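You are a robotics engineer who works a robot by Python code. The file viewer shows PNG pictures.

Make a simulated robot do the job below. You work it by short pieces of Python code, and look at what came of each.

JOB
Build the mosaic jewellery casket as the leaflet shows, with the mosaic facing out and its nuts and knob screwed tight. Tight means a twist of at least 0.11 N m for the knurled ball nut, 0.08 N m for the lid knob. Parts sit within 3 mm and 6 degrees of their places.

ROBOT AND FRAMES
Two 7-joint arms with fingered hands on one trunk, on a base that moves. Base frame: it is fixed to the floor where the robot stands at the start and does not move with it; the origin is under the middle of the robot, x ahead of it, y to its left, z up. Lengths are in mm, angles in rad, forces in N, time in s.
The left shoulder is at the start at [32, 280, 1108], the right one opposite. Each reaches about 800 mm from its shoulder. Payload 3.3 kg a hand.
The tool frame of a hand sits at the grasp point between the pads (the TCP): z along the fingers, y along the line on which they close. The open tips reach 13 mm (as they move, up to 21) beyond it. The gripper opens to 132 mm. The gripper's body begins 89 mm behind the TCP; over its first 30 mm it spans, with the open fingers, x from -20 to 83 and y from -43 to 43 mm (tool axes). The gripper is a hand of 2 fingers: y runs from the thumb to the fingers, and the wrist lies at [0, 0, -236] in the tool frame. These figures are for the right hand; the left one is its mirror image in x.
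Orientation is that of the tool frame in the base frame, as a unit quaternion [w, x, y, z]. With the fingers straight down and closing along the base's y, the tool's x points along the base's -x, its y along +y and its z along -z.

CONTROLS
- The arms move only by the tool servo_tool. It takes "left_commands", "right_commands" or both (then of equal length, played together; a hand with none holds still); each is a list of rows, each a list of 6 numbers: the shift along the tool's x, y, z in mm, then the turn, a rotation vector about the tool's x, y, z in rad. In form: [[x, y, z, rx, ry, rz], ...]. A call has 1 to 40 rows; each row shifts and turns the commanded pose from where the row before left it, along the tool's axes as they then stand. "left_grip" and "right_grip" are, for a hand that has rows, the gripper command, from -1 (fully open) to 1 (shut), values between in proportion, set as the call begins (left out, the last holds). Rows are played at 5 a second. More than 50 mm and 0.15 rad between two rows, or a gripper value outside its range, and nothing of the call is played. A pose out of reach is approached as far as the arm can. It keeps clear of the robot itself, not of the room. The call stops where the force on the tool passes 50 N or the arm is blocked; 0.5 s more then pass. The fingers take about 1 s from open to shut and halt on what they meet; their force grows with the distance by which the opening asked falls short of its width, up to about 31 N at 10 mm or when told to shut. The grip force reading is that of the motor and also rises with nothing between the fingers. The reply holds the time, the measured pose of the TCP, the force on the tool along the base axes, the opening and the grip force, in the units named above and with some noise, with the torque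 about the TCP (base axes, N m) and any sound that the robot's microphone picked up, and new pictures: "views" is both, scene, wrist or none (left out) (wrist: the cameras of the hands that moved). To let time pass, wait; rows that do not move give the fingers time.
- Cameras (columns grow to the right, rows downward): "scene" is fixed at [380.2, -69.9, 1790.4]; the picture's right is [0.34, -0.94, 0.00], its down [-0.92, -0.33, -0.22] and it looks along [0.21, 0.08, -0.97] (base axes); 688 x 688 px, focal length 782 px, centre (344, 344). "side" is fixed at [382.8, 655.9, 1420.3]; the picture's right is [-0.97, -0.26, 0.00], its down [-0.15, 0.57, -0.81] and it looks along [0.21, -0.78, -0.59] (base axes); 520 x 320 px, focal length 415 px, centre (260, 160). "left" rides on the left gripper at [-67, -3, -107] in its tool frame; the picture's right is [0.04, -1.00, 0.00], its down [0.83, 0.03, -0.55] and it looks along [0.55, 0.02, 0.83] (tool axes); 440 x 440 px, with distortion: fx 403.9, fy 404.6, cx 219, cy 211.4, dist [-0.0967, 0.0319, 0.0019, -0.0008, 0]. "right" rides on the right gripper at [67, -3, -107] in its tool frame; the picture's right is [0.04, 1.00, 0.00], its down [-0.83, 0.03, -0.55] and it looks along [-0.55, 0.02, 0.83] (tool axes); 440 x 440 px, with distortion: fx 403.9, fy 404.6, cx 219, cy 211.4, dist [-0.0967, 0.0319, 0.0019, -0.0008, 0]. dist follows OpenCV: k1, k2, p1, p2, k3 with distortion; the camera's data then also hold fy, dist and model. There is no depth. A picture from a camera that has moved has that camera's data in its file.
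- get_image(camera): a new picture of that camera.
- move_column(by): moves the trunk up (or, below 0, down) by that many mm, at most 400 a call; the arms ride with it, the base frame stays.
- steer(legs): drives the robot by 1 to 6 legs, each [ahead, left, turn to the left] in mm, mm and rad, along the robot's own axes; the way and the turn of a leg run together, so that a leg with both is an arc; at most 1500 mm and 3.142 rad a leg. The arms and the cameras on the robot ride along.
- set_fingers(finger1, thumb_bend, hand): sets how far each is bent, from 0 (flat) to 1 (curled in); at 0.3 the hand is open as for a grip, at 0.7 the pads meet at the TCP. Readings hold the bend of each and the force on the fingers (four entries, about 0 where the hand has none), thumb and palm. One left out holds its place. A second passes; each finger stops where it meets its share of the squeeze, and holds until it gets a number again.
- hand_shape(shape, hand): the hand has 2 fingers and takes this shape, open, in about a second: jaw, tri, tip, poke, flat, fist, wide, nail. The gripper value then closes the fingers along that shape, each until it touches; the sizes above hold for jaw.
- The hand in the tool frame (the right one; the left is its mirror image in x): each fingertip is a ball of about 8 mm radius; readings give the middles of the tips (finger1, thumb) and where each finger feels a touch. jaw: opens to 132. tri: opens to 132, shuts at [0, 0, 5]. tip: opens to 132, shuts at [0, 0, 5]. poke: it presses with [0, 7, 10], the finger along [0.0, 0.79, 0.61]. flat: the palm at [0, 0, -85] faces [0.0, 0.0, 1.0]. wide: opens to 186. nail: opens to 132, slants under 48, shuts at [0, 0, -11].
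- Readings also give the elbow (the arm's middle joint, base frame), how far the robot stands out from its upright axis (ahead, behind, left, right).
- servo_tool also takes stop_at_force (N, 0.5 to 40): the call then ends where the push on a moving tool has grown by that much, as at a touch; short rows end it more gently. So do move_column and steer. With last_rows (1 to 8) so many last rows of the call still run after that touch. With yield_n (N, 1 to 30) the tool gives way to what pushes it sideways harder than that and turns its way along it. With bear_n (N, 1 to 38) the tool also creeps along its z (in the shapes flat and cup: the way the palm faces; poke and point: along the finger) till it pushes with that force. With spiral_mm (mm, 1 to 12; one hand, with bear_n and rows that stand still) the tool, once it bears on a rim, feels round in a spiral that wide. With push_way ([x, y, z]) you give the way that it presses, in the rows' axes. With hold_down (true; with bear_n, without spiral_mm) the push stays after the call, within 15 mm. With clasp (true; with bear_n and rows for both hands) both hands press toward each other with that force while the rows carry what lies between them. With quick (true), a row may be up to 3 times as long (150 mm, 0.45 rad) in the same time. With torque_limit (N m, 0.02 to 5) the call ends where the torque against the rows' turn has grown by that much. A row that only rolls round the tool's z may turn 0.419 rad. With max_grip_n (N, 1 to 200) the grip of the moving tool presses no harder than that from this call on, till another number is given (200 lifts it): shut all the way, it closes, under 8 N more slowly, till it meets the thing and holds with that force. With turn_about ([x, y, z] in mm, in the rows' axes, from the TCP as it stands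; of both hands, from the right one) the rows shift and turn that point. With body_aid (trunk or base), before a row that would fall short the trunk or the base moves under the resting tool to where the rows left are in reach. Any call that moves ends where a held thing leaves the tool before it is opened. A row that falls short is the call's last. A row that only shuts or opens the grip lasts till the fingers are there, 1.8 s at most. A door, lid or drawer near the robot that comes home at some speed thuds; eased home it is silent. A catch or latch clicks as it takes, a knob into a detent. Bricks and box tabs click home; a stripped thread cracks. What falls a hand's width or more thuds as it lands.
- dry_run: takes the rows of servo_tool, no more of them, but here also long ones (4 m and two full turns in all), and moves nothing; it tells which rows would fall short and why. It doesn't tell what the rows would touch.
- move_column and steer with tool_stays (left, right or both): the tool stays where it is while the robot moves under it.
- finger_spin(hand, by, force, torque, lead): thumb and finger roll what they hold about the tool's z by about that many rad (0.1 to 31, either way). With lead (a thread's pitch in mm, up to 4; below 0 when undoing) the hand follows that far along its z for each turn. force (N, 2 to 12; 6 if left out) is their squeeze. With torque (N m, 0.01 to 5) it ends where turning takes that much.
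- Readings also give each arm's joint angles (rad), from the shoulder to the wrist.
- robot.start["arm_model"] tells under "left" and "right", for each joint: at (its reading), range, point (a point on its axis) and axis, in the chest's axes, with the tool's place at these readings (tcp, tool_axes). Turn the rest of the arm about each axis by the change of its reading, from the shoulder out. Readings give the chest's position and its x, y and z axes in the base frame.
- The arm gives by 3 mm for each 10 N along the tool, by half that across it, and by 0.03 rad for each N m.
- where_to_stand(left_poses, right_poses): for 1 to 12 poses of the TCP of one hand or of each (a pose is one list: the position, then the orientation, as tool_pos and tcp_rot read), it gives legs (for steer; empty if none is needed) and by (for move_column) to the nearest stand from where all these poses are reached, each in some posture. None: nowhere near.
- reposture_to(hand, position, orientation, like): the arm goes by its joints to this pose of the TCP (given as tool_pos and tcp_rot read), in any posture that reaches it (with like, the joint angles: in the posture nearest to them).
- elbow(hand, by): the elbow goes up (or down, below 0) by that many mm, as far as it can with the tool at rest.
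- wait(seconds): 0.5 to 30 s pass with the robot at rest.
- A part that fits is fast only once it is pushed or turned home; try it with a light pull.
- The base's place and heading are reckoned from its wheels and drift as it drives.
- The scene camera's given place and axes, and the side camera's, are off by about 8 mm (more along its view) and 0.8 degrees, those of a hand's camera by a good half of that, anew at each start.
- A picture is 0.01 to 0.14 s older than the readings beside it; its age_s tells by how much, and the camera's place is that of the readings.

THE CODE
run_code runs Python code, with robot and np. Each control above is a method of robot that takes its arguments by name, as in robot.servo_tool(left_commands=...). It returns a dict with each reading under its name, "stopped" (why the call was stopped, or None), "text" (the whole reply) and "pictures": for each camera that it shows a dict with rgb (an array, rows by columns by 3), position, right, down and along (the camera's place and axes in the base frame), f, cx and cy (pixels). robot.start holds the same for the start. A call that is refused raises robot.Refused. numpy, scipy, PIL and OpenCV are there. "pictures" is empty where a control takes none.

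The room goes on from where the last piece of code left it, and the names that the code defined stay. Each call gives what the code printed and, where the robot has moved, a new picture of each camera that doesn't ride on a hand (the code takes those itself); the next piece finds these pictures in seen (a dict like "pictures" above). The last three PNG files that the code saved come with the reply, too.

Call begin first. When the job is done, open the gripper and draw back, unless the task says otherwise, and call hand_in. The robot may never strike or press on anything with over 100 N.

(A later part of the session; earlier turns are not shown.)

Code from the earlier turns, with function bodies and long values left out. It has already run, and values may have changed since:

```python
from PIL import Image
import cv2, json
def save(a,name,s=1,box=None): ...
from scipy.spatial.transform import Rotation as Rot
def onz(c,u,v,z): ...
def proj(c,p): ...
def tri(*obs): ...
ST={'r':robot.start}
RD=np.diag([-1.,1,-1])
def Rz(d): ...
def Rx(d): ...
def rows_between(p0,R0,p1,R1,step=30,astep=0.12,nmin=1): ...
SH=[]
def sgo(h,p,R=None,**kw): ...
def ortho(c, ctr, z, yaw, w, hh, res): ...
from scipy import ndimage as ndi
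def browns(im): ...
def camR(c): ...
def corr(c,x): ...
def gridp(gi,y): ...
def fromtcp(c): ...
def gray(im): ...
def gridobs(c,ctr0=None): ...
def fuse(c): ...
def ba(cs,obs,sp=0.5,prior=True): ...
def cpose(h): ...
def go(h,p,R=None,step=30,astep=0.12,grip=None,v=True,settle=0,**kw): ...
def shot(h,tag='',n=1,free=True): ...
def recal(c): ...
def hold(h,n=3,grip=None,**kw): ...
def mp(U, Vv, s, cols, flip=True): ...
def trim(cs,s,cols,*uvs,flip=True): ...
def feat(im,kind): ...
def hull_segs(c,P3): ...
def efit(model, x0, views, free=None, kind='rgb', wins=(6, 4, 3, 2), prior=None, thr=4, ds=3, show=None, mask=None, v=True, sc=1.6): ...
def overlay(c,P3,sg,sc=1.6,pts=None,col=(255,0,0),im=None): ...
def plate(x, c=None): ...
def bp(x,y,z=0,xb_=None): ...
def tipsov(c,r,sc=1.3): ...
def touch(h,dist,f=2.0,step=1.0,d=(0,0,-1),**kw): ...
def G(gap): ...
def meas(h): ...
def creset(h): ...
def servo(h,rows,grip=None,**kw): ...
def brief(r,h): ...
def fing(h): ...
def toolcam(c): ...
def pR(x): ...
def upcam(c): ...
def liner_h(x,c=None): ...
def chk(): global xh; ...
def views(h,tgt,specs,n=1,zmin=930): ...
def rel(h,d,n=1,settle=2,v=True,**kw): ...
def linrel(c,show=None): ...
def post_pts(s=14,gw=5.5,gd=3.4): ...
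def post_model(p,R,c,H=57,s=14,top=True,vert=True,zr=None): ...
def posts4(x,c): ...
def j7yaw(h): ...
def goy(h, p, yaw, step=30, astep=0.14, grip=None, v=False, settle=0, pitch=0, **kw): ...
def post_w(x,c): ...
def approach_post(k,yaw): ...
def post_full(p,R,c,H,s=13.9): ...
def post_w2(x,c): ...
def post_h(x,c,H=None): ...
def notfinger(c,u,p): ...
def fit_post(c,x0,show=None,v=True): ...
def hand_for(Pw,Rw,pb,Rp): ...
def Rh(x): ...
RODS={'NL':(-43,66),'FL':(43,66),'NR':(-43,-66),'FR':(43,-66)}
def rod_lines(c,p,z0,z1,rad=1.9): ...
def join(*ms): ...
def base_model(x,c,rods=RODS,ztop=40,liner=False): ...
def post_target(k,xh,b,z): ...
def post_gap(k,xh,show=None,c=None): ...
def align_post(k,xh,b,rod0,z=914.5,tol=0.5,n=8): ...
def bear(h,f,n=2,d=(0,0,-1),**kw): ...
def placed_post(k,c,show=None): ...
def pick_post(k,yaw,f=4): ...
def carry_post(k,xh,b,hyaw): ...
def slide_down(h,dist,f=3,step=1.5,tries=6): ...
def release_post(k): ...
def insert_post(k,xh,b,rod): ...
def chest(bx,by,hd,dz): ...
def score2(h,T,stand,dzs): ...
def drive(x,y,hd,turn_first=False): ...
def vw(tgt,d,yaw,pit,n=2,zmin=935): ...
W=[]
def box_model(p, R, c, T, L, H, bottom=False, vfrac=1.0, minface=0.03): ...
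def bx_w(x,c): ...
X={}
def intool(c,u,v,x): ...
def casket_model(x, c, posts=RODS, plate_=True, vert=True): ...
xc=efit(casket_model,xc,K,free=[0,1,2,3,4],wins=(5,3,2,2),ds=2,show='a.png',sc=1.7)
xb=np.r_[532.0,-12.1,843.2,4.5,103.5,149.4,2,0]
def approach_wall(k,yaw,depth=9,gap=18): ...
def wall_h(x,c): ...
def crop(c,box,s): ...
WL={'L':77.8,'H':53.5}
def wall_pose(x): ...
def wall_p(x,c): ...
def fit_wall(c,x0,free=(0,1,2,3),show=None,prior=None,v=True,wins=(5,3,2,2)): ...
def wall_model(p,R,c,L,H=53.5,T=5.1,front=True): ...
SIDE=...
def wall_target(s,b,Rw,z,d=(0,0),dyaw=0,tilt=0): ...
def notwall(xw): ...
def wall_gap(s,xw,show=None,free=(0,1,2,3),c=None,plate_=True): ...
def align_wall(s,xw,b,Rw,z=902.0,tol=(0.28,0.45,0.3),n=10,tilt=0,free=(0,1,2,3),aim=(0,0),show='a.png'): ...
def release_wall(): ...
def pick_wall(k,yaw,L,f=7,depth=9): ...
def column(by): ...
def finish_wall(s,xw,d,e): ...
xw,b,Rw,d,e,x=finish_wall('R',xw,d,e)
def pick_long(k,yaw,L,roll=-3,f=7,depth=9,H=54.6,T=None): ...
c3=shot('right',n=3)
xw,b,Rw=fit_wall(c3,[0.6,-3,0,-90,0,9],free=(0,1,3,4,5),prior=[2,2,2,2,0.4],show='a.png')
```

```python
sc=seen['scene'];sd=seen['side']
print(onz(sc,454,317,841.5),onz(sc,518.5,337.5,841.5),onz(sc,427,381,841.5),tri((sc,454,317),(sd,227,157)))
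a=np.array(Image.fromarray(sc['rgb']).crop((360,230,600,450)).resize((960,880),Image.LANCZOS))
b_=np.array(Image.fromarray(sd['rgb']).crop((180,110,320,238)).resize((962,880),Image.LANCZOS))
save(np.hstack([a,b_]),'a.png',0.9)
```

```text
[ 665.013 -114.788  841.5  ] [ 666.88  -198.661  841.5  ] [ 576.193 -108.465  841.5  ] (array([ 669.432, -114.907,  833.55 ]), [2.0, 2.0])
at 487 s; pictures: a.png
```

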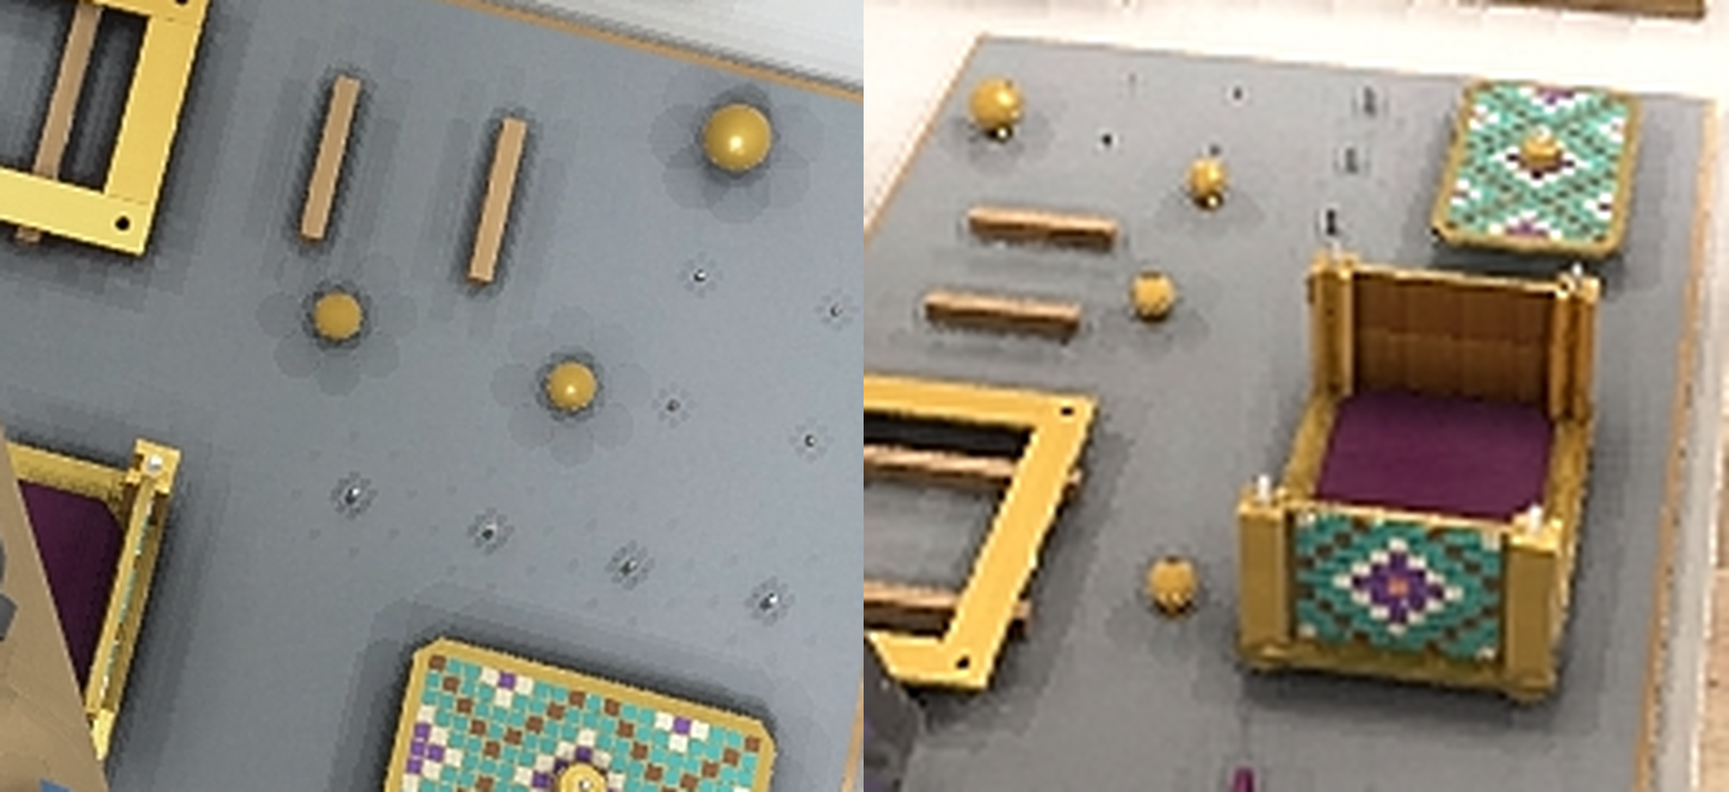

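```python
def wall_top(x,c):
    P,sg=wall_p(x,c);return P,[s for s in sg if max(s)<4 or max(s)>7]
def edge_score(c,P,sg,kind='rgb',mask=notfinger):
    f=cv2.GaussianBlur(feat(c['rgb'],kind),(0,0),0.6);f=f.reshape(f.shape[0],f.shape[1],-1);tot=[]
    for i,j in sg:
        pp=P[i]+np.outer(np.linspace(0.03,0.97,int(np.linalg.norm(P[j]-P[i])/1.0)),P[j]-P[i]);u=proj(c,pp);t=proj(c,pp+(P[j]-P[i])*0.01)-u;t/=np.linalg.norm(t,axis=1)[:,None];n=np.stack([-t[:,1],t[:,0]],1)
        ok=(u.min(1)>3)&(u.max(1)<436);ok[ok]=[mask(c,a,None) for a in u[ok]]
        g=np.stack([ndi.map_coordinates(f[...,k],(u+0.6*n)[:,::-1].T,order=1)-ndi.map_coordinates(f[...,k],(u-0.6*n)[:,::-1].T,order=1) for k in range(f.shape[2])],1)
        tot+=list(np.sqrt(np.linalg.norm(g,axis=1))[ok])
    return np.mean(tot) if tot else 0
def with_roll(x,roll):
    y=x.copy();y[1]=roll;y[0]=x[0]+x[5]*(np.sin(np.radians(roll))-np.sin(np.radians(x[1])));return y
def fit_long(c,x0,free=(0,2,3),show=None,v=True,span=2.5,kind='yellow'):
    u=upcam(c);pr=np.array([2,3,5,3,2,1.0])[list(free)]
    x=efit(wall_top,x0,[u],free=free,kind=kind,wins=(4,3,2,2),ds=1.2,mask=notfinger,thr=2,prior=pr,v=False)
    rs=x[1]+np.arange(-span,span+0.01,0.1);sc_=[]
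    for r_ in rs:
        y=with_roll(x,r_);P,_=wall_p(y,u);p,R=wall_pose(y);vl=R.T@(u['position']-p)
        if abs(vl[0])<2.55+2.2: sc_.append(0);continue
        sc_.append(edge_score(u,P,[(4,7)] if vl[0]>0 else [(5,6)]))
    k=int(np.argmax(sc_));x=with_roll(x,rs[k]);p,R=wall_pose(x);b=p+R@[0,0,-WL['H']]
    if v:print('fit',x,'top',p,'bottom',b,'scores',np.round(sc_[max(0,k-9):k+10:3],1))
    if show: save(overlay(u,*wall_p(x,u),sc=2.4),show)
    return x,b,R
WL['L']=123.3
xw,b,Rw=fit_long(c3,np.array([0.6,-3,0,-90,0,9.3]),free=(0,3,4),show='a.png')
```

```text
fit [  1.749  -3.1     0.    -89.928  -0.085   9.3  ] top [-0.085  2.252  4.286] bottom [ -0.085  -0.701 -50.234] scores [1.9 2.9 3.6 3.8 3.6 3.1 2.4]
at 487 s; pictures: a.png
```

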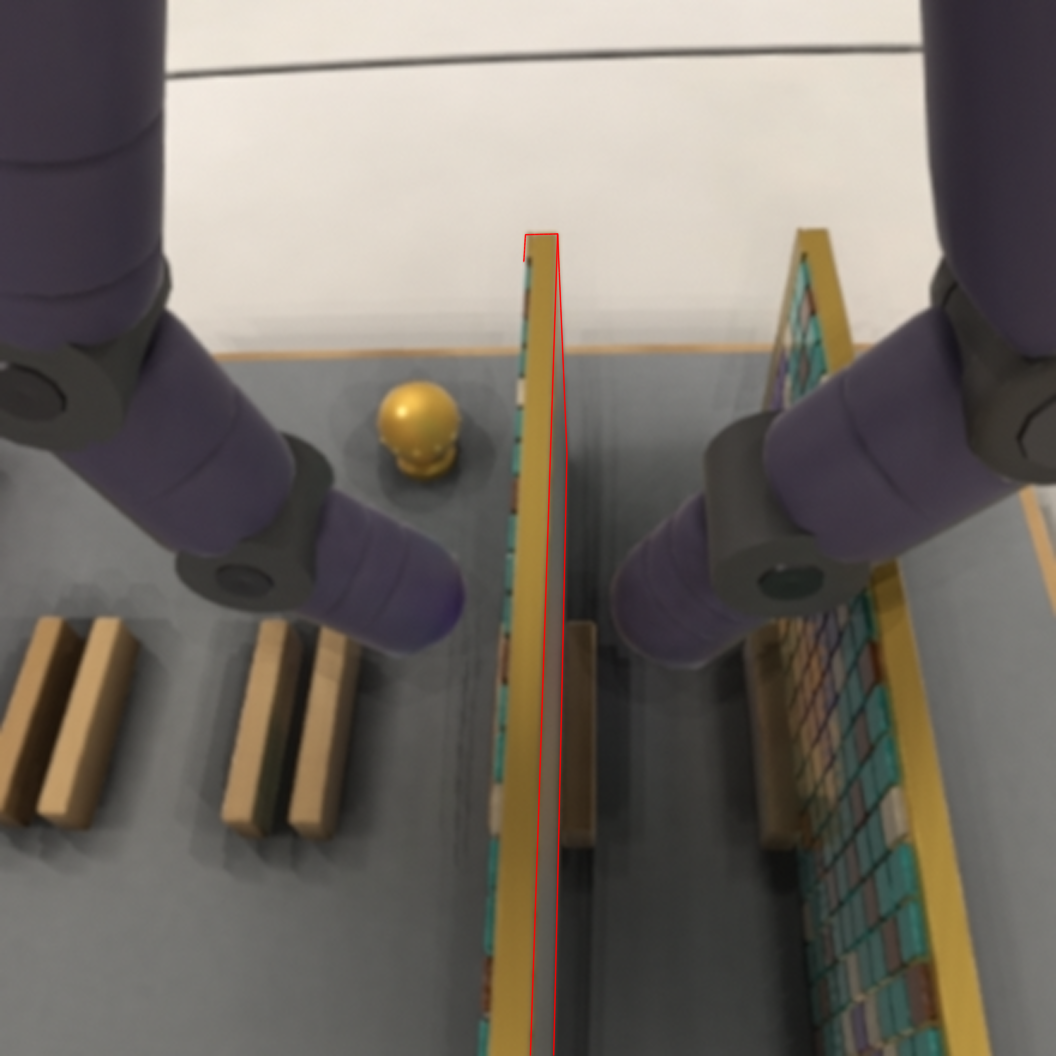

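```python
def strip(c,x,name=None):
    u=upcam(c);p,R=wall_pose(x);s=np.arange(-62,66,0.1)
    pts=np.stack([np.stack([np.full_like(s,xx),s,np.full_like(s,-0.3)],1)@R.T+p for xx in np.arange(-4,4,0.1)])
    uv=proj(u,pts.reshape(-1,3)).reshape(pts.shape[0],-1,2).astype(np.float32)
    im=cv2.remap(np.ascontiguousarray(c['rgb']),uv[...,0],uv[...,1],cv2.INTER_CUBIC)
    pr=im[17:22].astype(float).mean(0);ch=np.stack([(pr[:,0]-pr[:,1])/pr.sum(1).clip(30)],1)[:,0]
    best=[]
    for c0 in np.arange(-3,3.01,0.1):
        t=np.arange(0,40,0.1);a=np.interp(c0+t,s,ch);b=np.interp(c0-t,s,ch);best.append((np.corrcoef(a,b)[0,1],c0))
    if name: save(np.clip(im*1.5,0,255),name,1.2)
    return max(best)
WL['L']=123.6
for h_ in [8.3,9.3,10.3]:
    x=xw.copy();x[5]=h_;x,_,_=fit_long(c3,x,free=(0,3,4),v=False);print(h_,x,strip(c3,x,'a.png'))
```

```text
8.3 [  1.812  -3.1     0.    -89.927   1.027   8.3  ] (np.float64(0.8177198313009111), np.float64(-1.899999999999999))
9.3 [  1.749  -3.1     0.    -89.928  -0.234   9.3  ] (np.float64(0.7942508518238637), np.float64(-1.1999999999999984))
10.3 [  1.686  -3.1     0.    -89.926  -1.493  10.3  ] (np.float64(0.7712788800468929), np.float64(-0.5999999999999979))
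at 487 s; pictures: a.png
```

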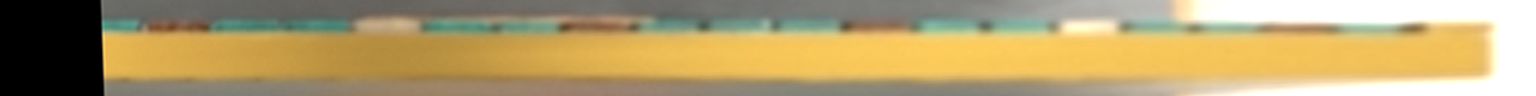

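```python
print('hand pitch/roll',Rot.from_matrix((c3['Rt']@RD).T@Rz(4.55+90)).as_euler('xyz',degrees=True),c3['tcp'])
def stripw(c,x):
    s=np.arange(-68,68,0.1);R=Rz(x[3])
    pts=np.stack([np.stack([np.full_like(s,xx),s,np.full_like(s,0)],1)@R.T+x[:3] for xx in np.arange(-5,5,0.1)])
    uv=proj(c,pts.reshape(-1,3)).reshape(pts.shape[0],-1,2).astype(np.float32)
    return cv2.remap(np.ascontiguousarray(c['rgb']),uv[...,0],uv[...,1],cv2.INTER_CUBIC)
ims=[]
for k,cc in [('longB',W[0]),('longB',W[3]),('longB',W[4]),('longA',W[0]),('longA',W[3]),('shortA',W[0]),('shortA',W[3]),('shortA',W[4])]:
    x=X[k].copy();x[2]=885.5;x[0]-=0.4;im=np.clip(stripw(cc,x)*1.5,0,255).astype(np.uint8)
    for t in range(-60,61,10): im[-8:,680+t*10]=(255,0,0)
    ims.append(im)
save(np.vstack(ims),'a.png')
```

```text
hand pitch/roll [-3.029 -0.029  0.018] [675.718 206.636 880.368]
at 487 s; pictures: a.png
```

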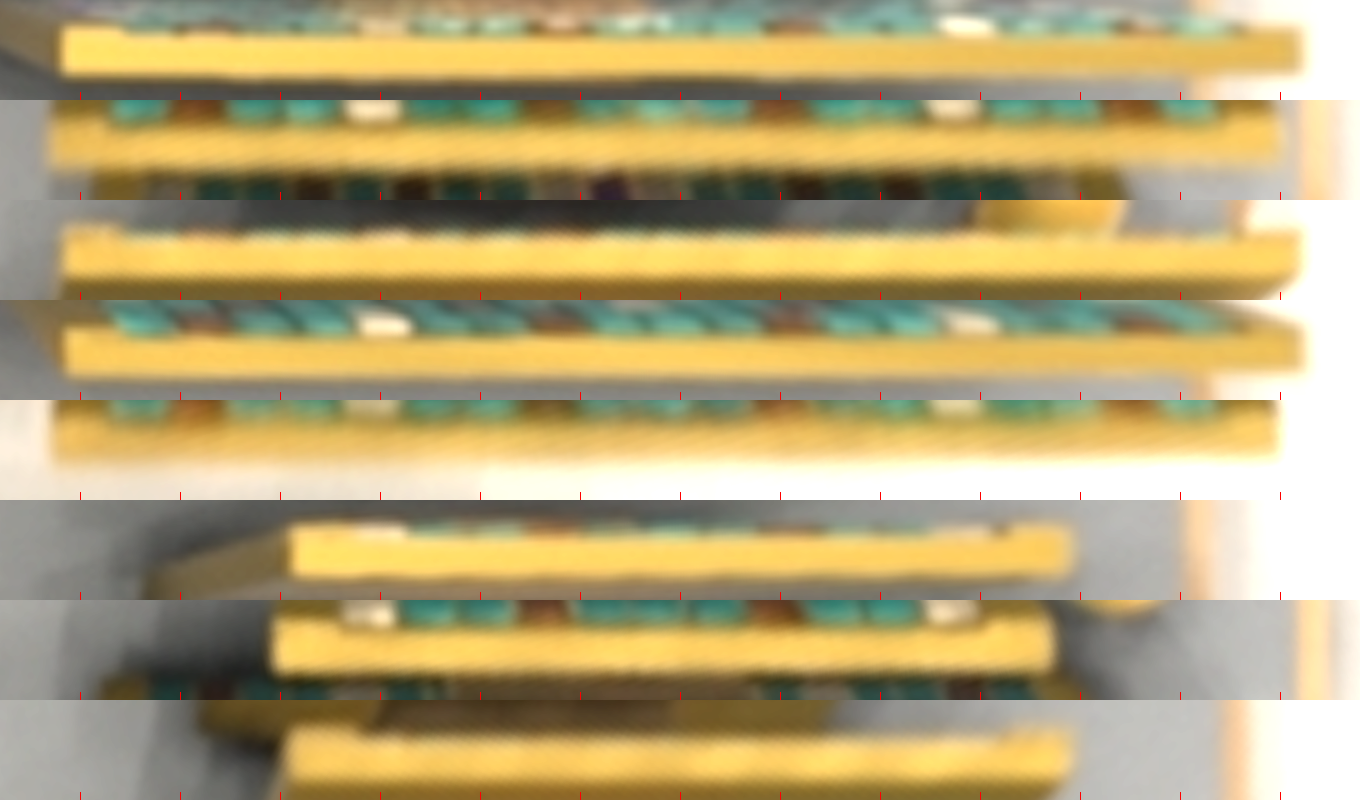

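```python
def strip(c,x,name=None):
    u=upcam(c);p,R=wall_pose(x);s=np.arange(-62,66,0.1)
    pts=np.stack([np.stack([np.full_like(s,xx),s,np.full_like(s,-0.9)],1)@R.T+p for xx in np.arange(-4,4,0.1)])
    uv=proj(u,pts.reshape(-1,3)).reshape(pts.shape[0],-1,2).astype(np.float32)
    im=cv2.remap(np.ascontiguousarray(c['rgb']),uv[...,0],uv[...,1],cv2.INTER_CUBIC)
    pr=im[17:22].astype(float).mean(0);ch=(pr[:,0]-pr[:,1])/pr.sum(1).clip(30);ch-=ndi.gaussian_filter1d(ch,100)
    best=[]
    for c0 in np.arange(-3,3.01,0.1):
        t=np.arange(8,50,0.1);a=np.interp(c0+t,s,ch);b=np.interp(c0-t,s,ch);best.append((np.corrcoef(a,b)[0,1],c0))
    if name: save(np.clip(im*1.5,0,255),name,1.2)
    return max(best)
def depth_fit(c,x,h0):
    o=[]
    for h_ in (h0-1,h0,h0+1):
        y=x.copy();y[5]=h_;y,_,_=fit_long(c,y,free=(0,3,4),v=False);o.append((h_,)+strip(c,y))
    o=np.array(o);k=np.polyfit(o[:,0],o[:,2],1);h=-k[1]/k[0];print('depth by tiles',h,'by pose',h0,o[:,1])
    y=x.copy();y[5]=(h+h0)/2 if o[:,1].min()>0.5 and abs(h-h0)<2.5 else h0
    return fit_long(c,y,free=(0,3,4))
WL['L']=123.7
xw,b,Rw=depth_fit(c3,xw,885.5+5-c3['tcp'][2])
def centre_long(xw,ztop=885.5):
    for i in range(4):
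        if abs(xw[0]-0.9)<0.6 and abs(xw[4])<0.7:break
        rel('right',cpose('right')[1]@RD@np.array([xw[4],xw[0]-0.9,0])*0.6,v=False);c=shot('right',n=3)
        xw[0]=0.9;xw[4]=0;xw,b,Rw=depth_fit(c,xw,ztop+5-c['tcp'][2])
    return xw
def grip_long(xw,f=7):
    r=hold('right',12,grip=1,max_grip_n=f);fing('right');c=shot('right',n=3)
    xw,b,Rw=fit_long(c,xw,free=(0,3,5))
    rel('right',[0,0,12],6,stop_at_force=8);rel('right',[0,0,66],6);fing('right');c=shot('right',n=3)
    xw,b,Rw=fit_long(c,xw,free=(0,2,3),show='a.png');print(strip(c,xw));return xw,b,Rw
xw=centre_long(xw);xw,b,Rw=grip_long(xw)
```

```text
depth by tiles 8.187552260606155 by pose 10.131996705050597 [0.855 0.844 0.831]
fit [  1.758  -3.1     0.    -89.928  -0.107   9.16 ] top [-0.107  2.253  4.146] bottom [ -0.107  -0.7   -50.374] scores [1.9 2.9 3.6 3.8 3.6 3.1 2.4]
depth by tiles 9.303969073999266 by pose 10.441223975960042 [0.873 0.859 0.839]
fit [  0.744  -3.      0.    -89.906  -0.963   9.873] top [-0.963  1.26   4.859] bottom [ -0.963  -1.597 -49.666] scores [1.9 3.  3.7 3.9 3.6 3.  2.3]
depth by tiles 10.67555732677498 by pose 10.316582967800628 [0.891 0.877 0.862]
fit [  0.732  -3.      0.    -89.9    -0.619  10.496] top [-0.619  1.282  5.482] bottom [ -0.619  -1.576 -49.043] scores [2.  3.  3.7 3.9 3.6 3.  2.3]
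t492 r cmd[675.4 205.  880.6] meas[675. 205. 880.] yaw94.5 tilt3.1 F[0.19, 0.14, 0.07] M[0.0, 0.05, -0.01] gap0.2 gf7.0 
   tips [[1.0, 9.2, 4.8], [-0.8, -8.4, 4.2]] touch [[0.2, 3.4, 5.0], [0.0, -1.8, 5.2]] ff [6.5, 0.1, 0.1, 0.1, 6.5, 0.0]
fit [  1.519  -4.2     0.    -89.917  -0.619  10.639] top [-0.619  2.298  5.61 ] bottom [ -0.619  -1.701 -48.843] scores [1.6 2.3 2.9 3.1 3.  2.7 2.3]
t494 r cmd[675.2 205.  892.7] meas[674.4 205.2 892.7] yaw94.5 tilt3.0 F[0.5, 0.03, -0.59] M[0.01, 0.0, -0.01] gap0.2 gf7.4 
t496 r cmd[675.1 204.9 958.5] meas[674.2 204.  957.5] yaw94.5 tilt3.0 F[-0.57, 0.23, -1.1] M[0.0, 0.0, 0.03] gap0.2 gf6.9 
   tips [[1.0, 9.2, 4.8], [-0.8, -8.4, 4.2]] touch [[0.5, 3.2, 5.0], [-0.2, -1.9, 4.5]] ff [6.4, 0.1, 0.1, 0.0, 6.4, 0.1]
fit [  1.474  -3.7    -0.235 -89.903  -0.619  10.639] top [-0.662  2.16   5.614] bottom [ -0.439  -1.363 -48.872] scores [1.7 2.2 2.7 3.  2.8 2.3 1.7]
(np.float64(0.9460449746909706), np.float64(-0.09999999999999742))
at 496 s; pictures: scene, side, a.png
```

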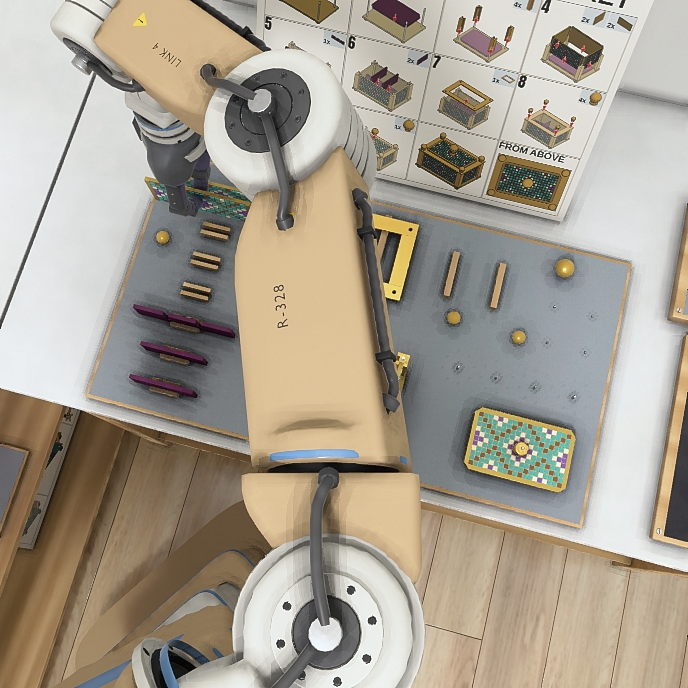

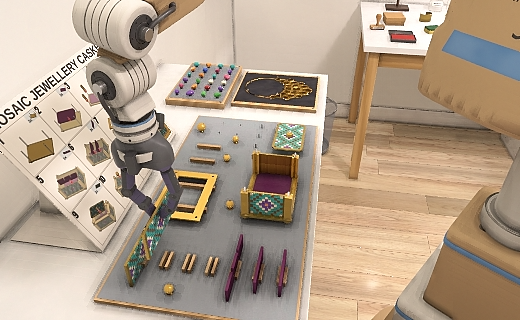

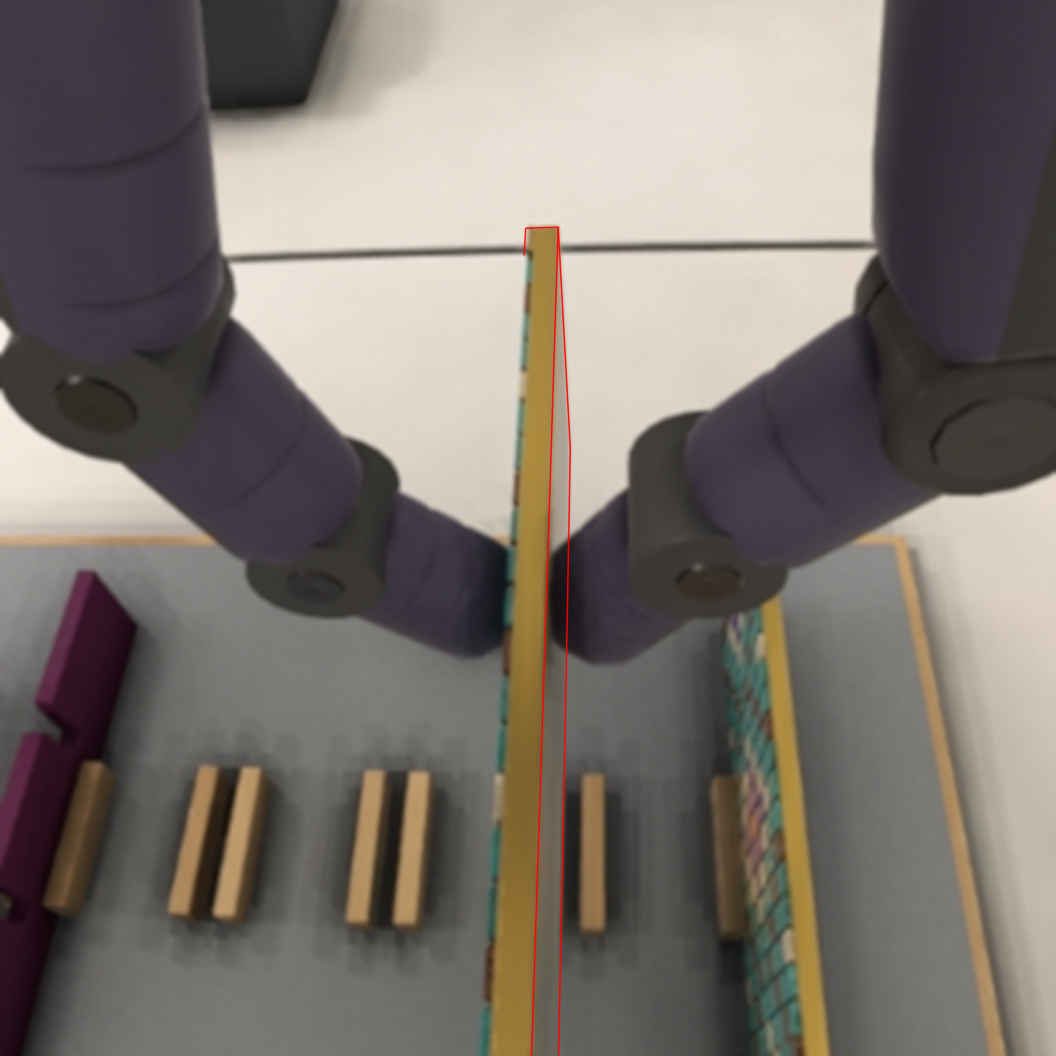

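```python
PLACED=['L','R']
def occluders(x):
    o=[]
    for k in RODS: o.append(post_model(bp(*RODS[k],x[4],x),Rz(x[3]),{'position':np.zeros(3)+1},H=55,s=13.9,vert=False)[0])
    for s in PLACED: o.append(wall_model(bp(*SIDE[s][0],54.8,x),Rz(x[3]+SIDE[s][1]),{'position':np.zeros(3)},77.8 if s in 'LR' else 123.7,54.6)[0][:8])
    return o
def vis_mask(c,extra_hulls=()):
    hl=[cv2.convexHull(proj(c,P).astype(np.float32)) for P in occluders(xc)]
    def m(c_,u,p):
        if not notfinger(c_,u,p):return False
        pt=(float(u[0]),float(u[1]))
        if any(cv2.pointPolygonTest(h,pt,True)>-3 for h in extra_hulls):return False
        if p[2]<xc[2]+3 and any(cv2.pointPolygonTest(h,pt,True)>-3 for h in hl):return False
        return True
    return m
def held_hull(c,P):
    u=upcam(c);Q=np.vstack([P[i]+np.outer(np.linspace(0,1,12),P[j]-P[i]) for i in range(len(P)) for j in range(i)])
    uv=proj(u,Q);ok=(np.abs(uv-220).max(1)<330)&(((Q-u['position'])@u['along'])>20)
    return cv2.convexHull(uv[ok].astype(np.float32))
def fit_casket(c,hulls=(),v=False,plate_=True):
    return efit(lambda x,c:casket_model(x,c,plate_=plate_,vert=False),xc,[c],free=[0,1,2,3],wins=(5,3,2,2),ds=1.5,mask=vis_mask(c,hulls),prior=[2,2,0.15,0.5],v=v)
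def wall_gap(s,xw,show=None,free=(0,2),c=None):
    c=c or shot('right',n=3);xw,b,Rw=fit_long(c,xw,free=free,v=False,span=1.5)
    x=fit_casket(c,[held_hull(c,wall_p(xw,upcam(c))[0][:8])])
    Ru=c['Rt']@RD;pw=c['tcp']+Ru@b;Rc=Rz(x[3]+SIDE[s][1]);d=Rc.T@(pw-bp(*SIDE[s][0],x[4],x))
    e=Rot.from_matrix(Rc.T@Ru@Rw).as_euler('xyz',degrees=True)
    print('inhand',xw,'casket',x[:4],'\n   bottom rel',d,'tilt, roll, yaw',e)
    if show:
        im=overlay(c,*casket_model(x,c,vert=False),sc=2.4,col=(0,255,0));save(overlay(upcam(c),*wall_p(xw,upcam(c)),sc=2.4,im=im),show)
    return xw,b,Rw,d,e,x
xb[:4]=xc[:4]=[532.1,-12.6,843.4,4.42]
go('right',[580,90,975],step=15,v=False);column(55)
p,R=wall_target('N',b,Rw,920);go('right',[p[0],p[1]+30,990],R,step=15,v=False);sgo('right',p,R,step=10,astep=0.05,settle=2)
xw,b,Rw,d,e,x=wall_gap('N',xw,'a.png',free=(0,2,3));print(ST['r']['right_joint angles'])
```

```text
column None [76.4, 29.6, 1388.4]
t504 r cmd[491.  -15.5 968.9] meas[491.2 -16.1 969.1] yaw94.4 tilt3.7 F[-0.07, 0.21, -0.74] M[-0.02, 0.02, 0.01] gap0.2 gf7.3 
inhand [  1.436  -2.7    -0.638 -89.972  -0.619  10.639] casket [532.006 -13.795 845.186   4.506] 
   bottom rel [-0.364  0.755 19.109] tilt, roll, yaw [ 0.371  0.903 -0.026]
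[1.175, 1.396, -1.806, 2.349, -1.129, -0.415, 0.264]
at 504 s; pictures: scene, side, a.png
```

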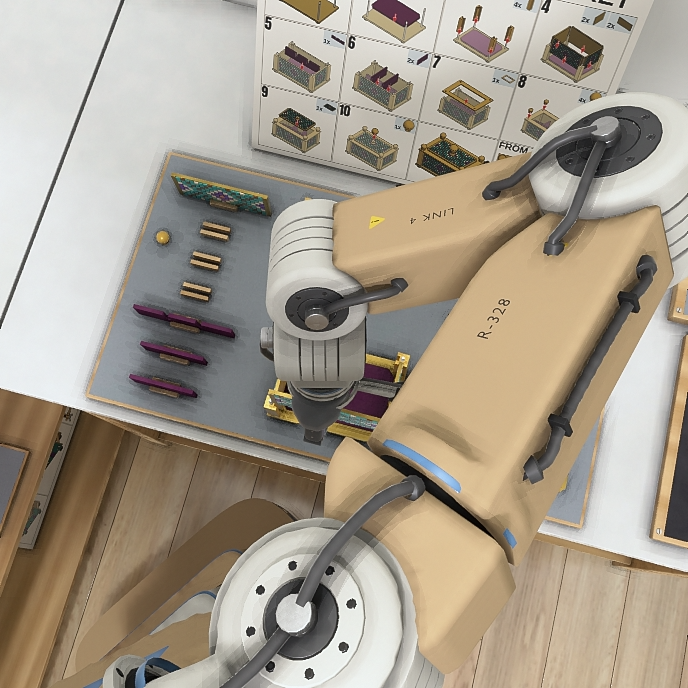

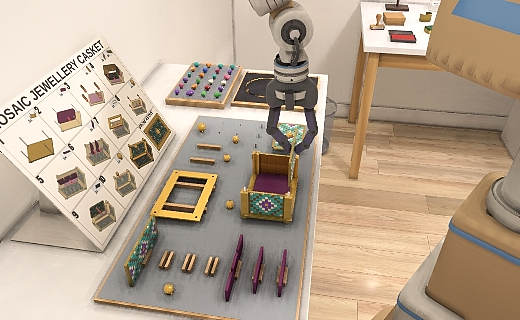

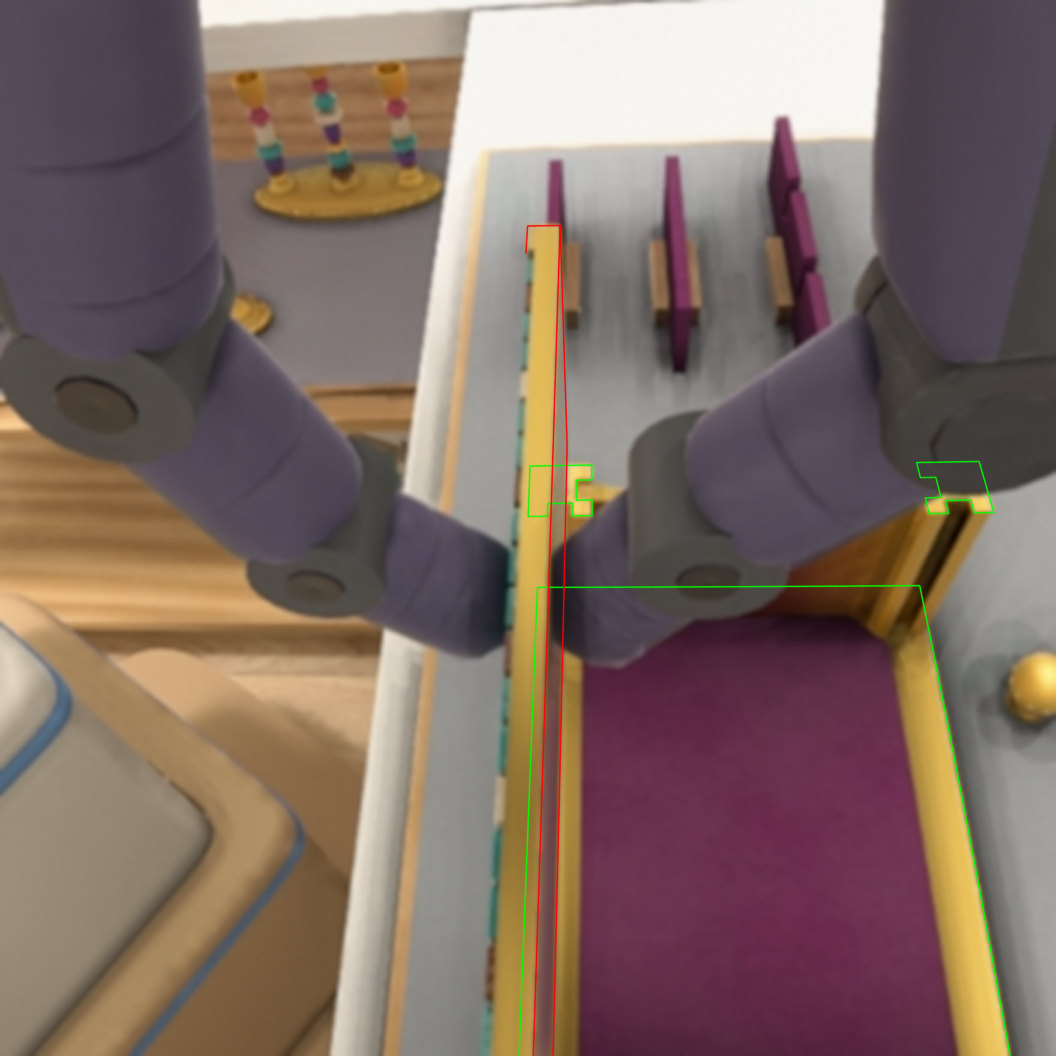

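```python
def fit_casket(c,hulls=(),v=False,plate_=True):
    return efit(lambda x,c:casket_model(x,c,plate_=plate_,vert=False),xc,[c],free=[0,1,3],wins=(5,3,2,2),ds=1.5,mask=vis_mask(c,hulls),prior=[2,2,0.05],v=v)
xw[3]=-89.93
xw,b,Rw,d,e=align_wall('N',xw,b,Rw,z=903,free=(0,2),n=8,tol=(0.3,0.5,0.2))
c=SH[-1];save(np.hstack([crop(c,(200,150,270,260),9),crop(c,(190,330,260,440),9)]),'b.png')
```

```text
inhand [  1.171  -4.2    -0.723 -89.93   -0.619  10.639] casket [531.616 -13.631 843.4     4.44 ] 
   bottom rel [2.158 1.534 3.411] tilt, roll, yaw [ 0.181 -1.476  0.009]
inhand [  1.438  -2.7    -0.678 -89.93   -0.619  10.639] casket [531.611 -12.489 843.4     4.466] 
   bottom rel [-0.692 -0.161  4.014] tilt, roll, yaw [-0.122  1.127 -0.045]
inhand [  1.44   -2.7    -0.669 -89.93   -0.619  10.639] casket [531.688 -12.385 843.4     4.436] 
   bottom rel [-0.244  0.043  4.16 ] tilt, roll, yaw [0.043 0.307 0.013]
at 507 s; pictures: scene, side, a.png, b.png
```

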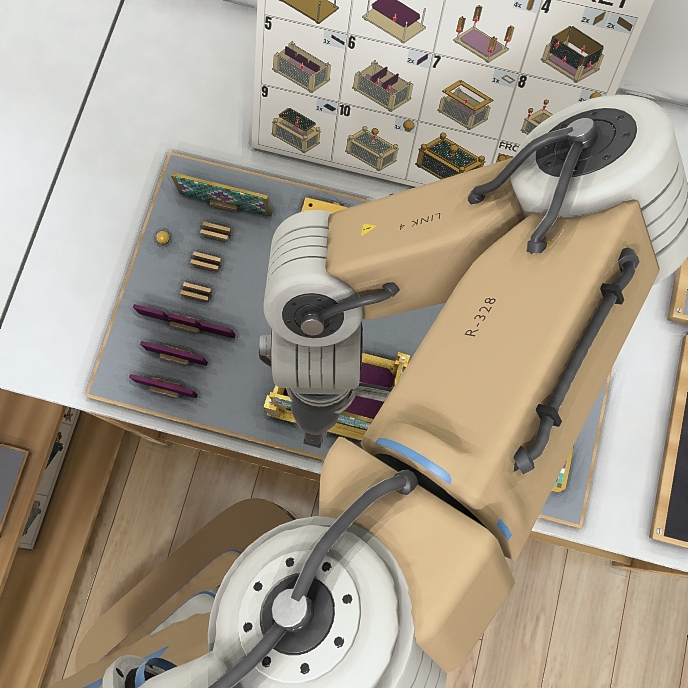

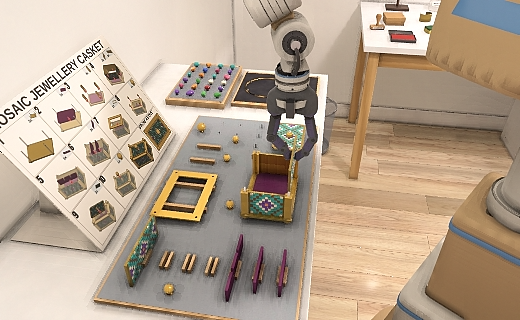

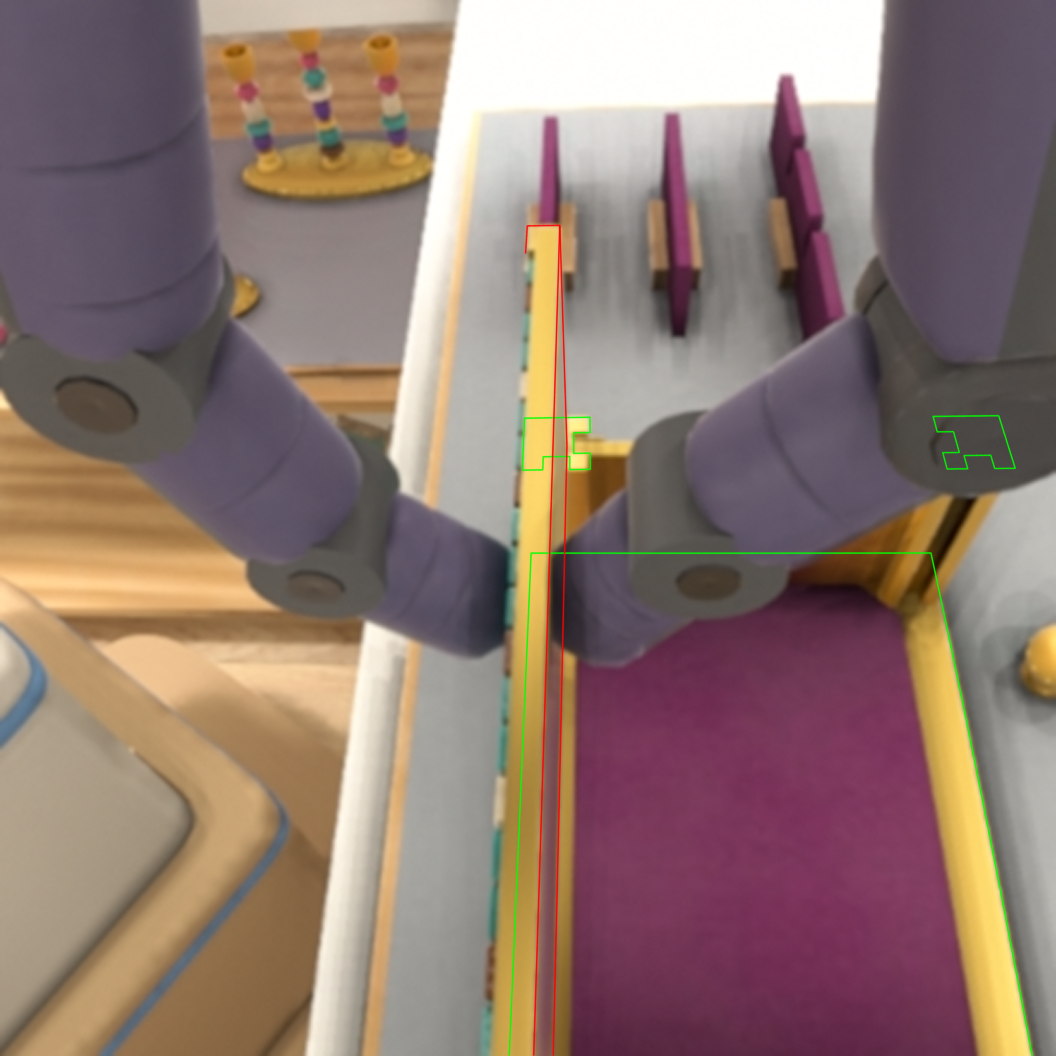

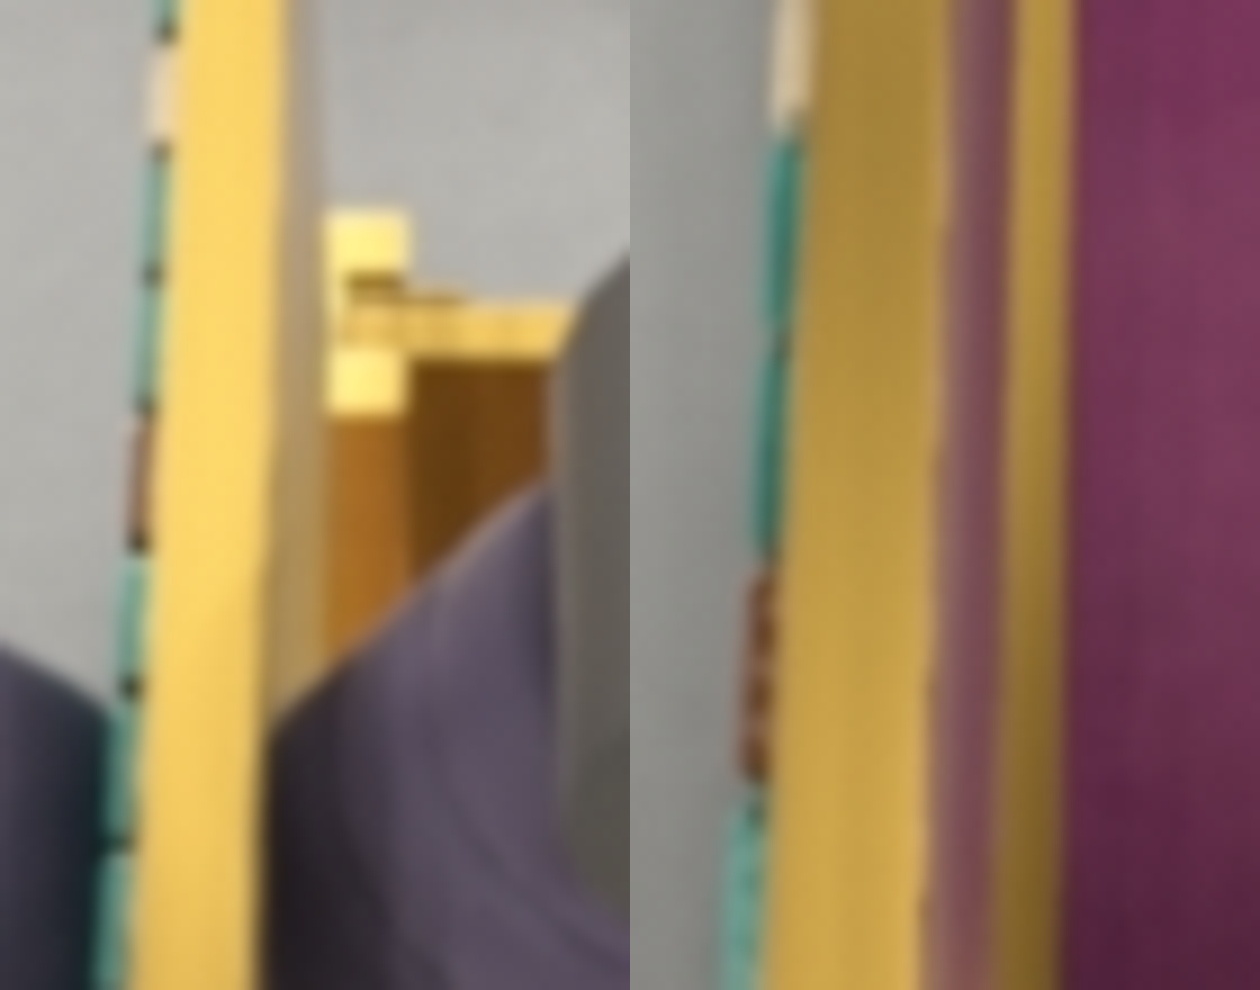

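```python
r=bear('right',2.0,13);fing('right')
xw,b,Rw,d,e,x=wall_gap('N',xw,'a.png')
```

```text
t510 r cmd[489.4 -15.8 946.1] meas[489.4 -15.8 946.1] yaw94.3 tilt3.0 F[0.14, -0.23, -0.71] M[0.0, 0.03, 0.0] gap0.2 gf6.9 
   tips [[1.0, 9.2, 4.8], [-0.8, -8.4, 4.2]] touch [[0.1, 2.6, 5.0], [-0.6, -2.3, 4.8]] ff [6.5, 0.0, 0.0, 0.0, 6.4, 0.0]
inhand [  1.436  -2.7    -2.813 -89.93   -0.619  10.639] casket [530.478 -12.228 843.4     4.478] 
   bottom rel [-0.144  0.717 -2.053] tilt, roll, yaw [ 2.199  0.297 -0.097]
at 510 s; pictures: scene, side, a.png
```

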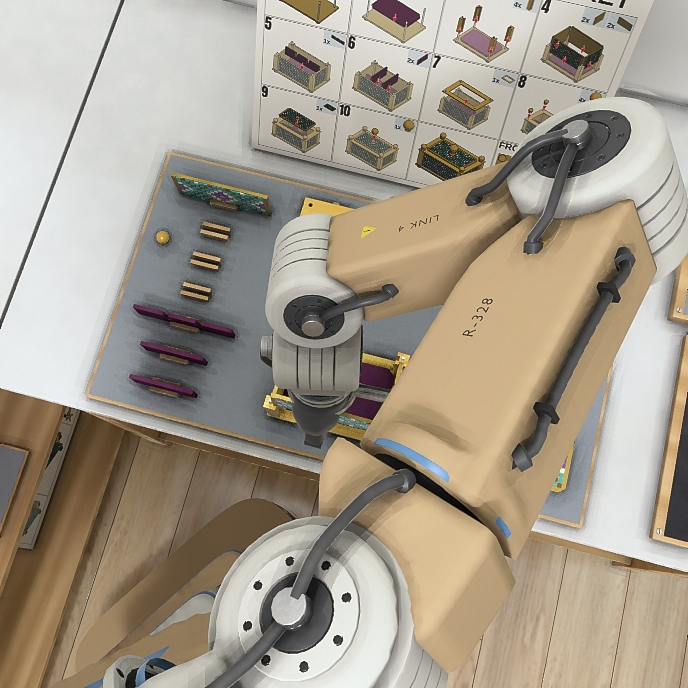

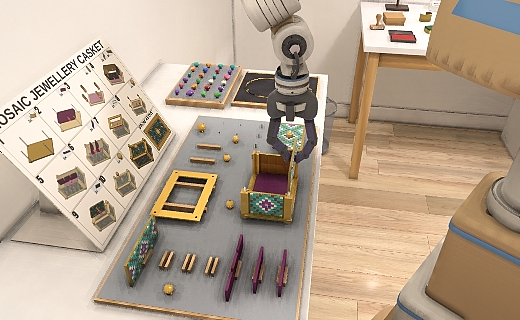

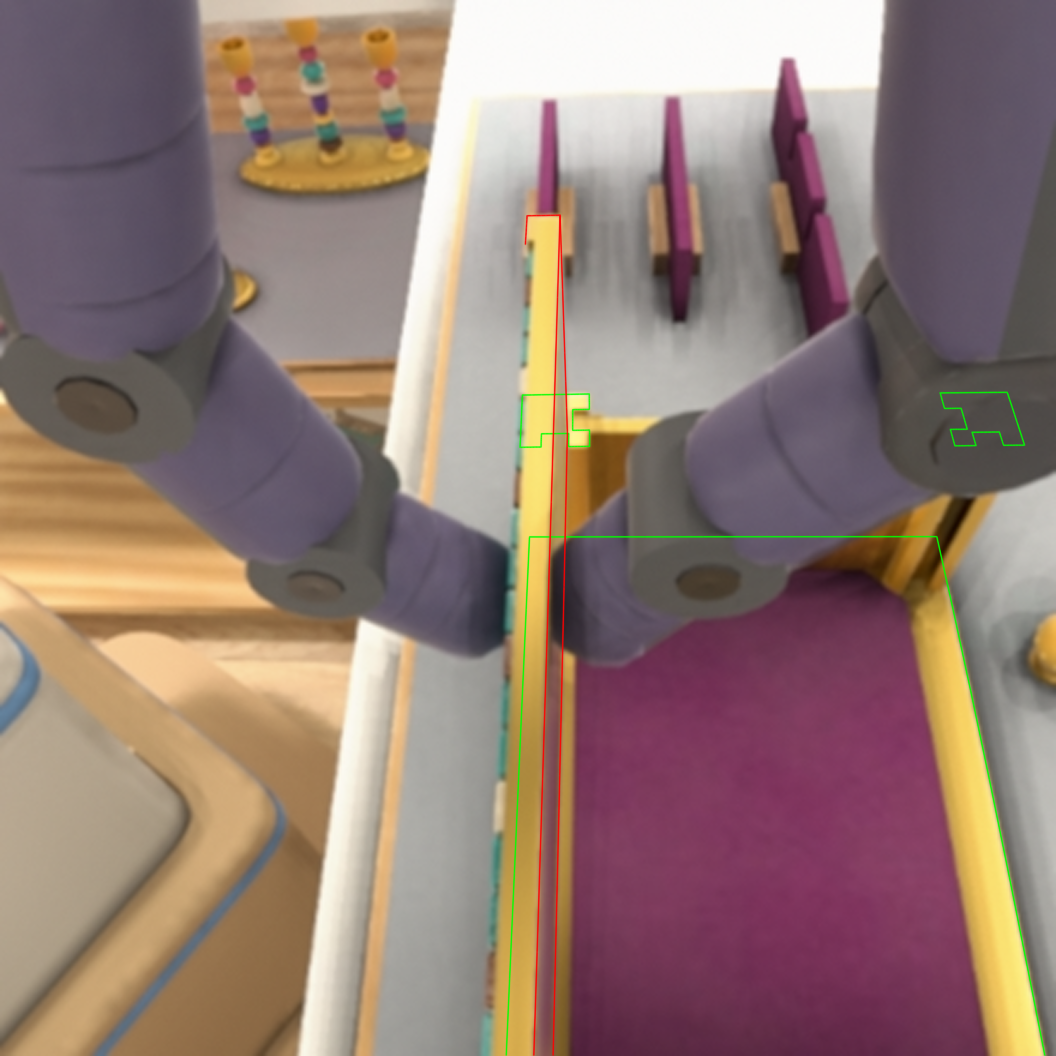

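```python
def adjust_wall(s,b,Rw,dd,de,n=3):
    # shift the wall's bottom middle by dd (wall axes) and turn it by de (deg, wall axes) about that point
    pc,Rcmd=cpose('right');Ru=Rcmd@RD;Rc=Rz(xb[3]+SIDE[s][1]);pw=pc+Ru@b
    dR=Rc@Rot.from_euler('xyz',de,degrees=True).as_matrix()@Rc.T
    p,R=hand_for(pw+Rc@np.array(dd,float),dR@Ru@Rw,b,Rw)
    rows=rows_between(pc,Rcmd,p,R,1,0.012,nmin=n)+[[0]*6]*2
    r=servo('right',rows,stop_at_force=3);print(brief(r,'right'));return r
adjust_wall('N',b,Rw,[0,-0.9,0.3],[0,0,0]);xw,b,Rw,d,e,x=wall_gap('N',xw)
adjust_wall('N',b,Rw,[-d[0]*0.5,-(d[1]+0.2)*0.7,-1.0],[-e[0],0,0]);xw,b,Rw,d,e,x=wall_gap('N',xw,'a.png')
```

```text
t511 r cmd[489.2 -16.2 946.4] meas[488.9 -15.8 946.5] yaw94.3 tilt3.0 F[-0.16, -0.59, -0.14] M[0.03, 0.01, 0.01] gap0.2 gf6.9 
inhand [  1.455  -3.     -2.458 -89.93   -0.619  10.639] casket [530.585 -12.348 843.4     4.477] 
   bottom rel [-0.468  0.508 -1.714] tilt, roll, yaw [ 1.864 -0.009 -0.08 ]
t512 r cmd[489.8 -15.  945. ] meas[490.7 -15.  944.2] yaw94.4 tilt3.8 F[0.05, 0.13, -1.28] M[-0.03, 0.0, -0.03] gap0.2 gf6.9 
inhand [  0.974  -4.5    -1.749 -89.93   -0.619  10.639] casket [531.412 -13.263 843.4     4.445] 
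   bottom rel [ 2.19  -0.109 -3.721] tilt, roll, yaw [-0.872 -1.785 -0.032]
at 512 s; pictures: scene, side, a.png
```

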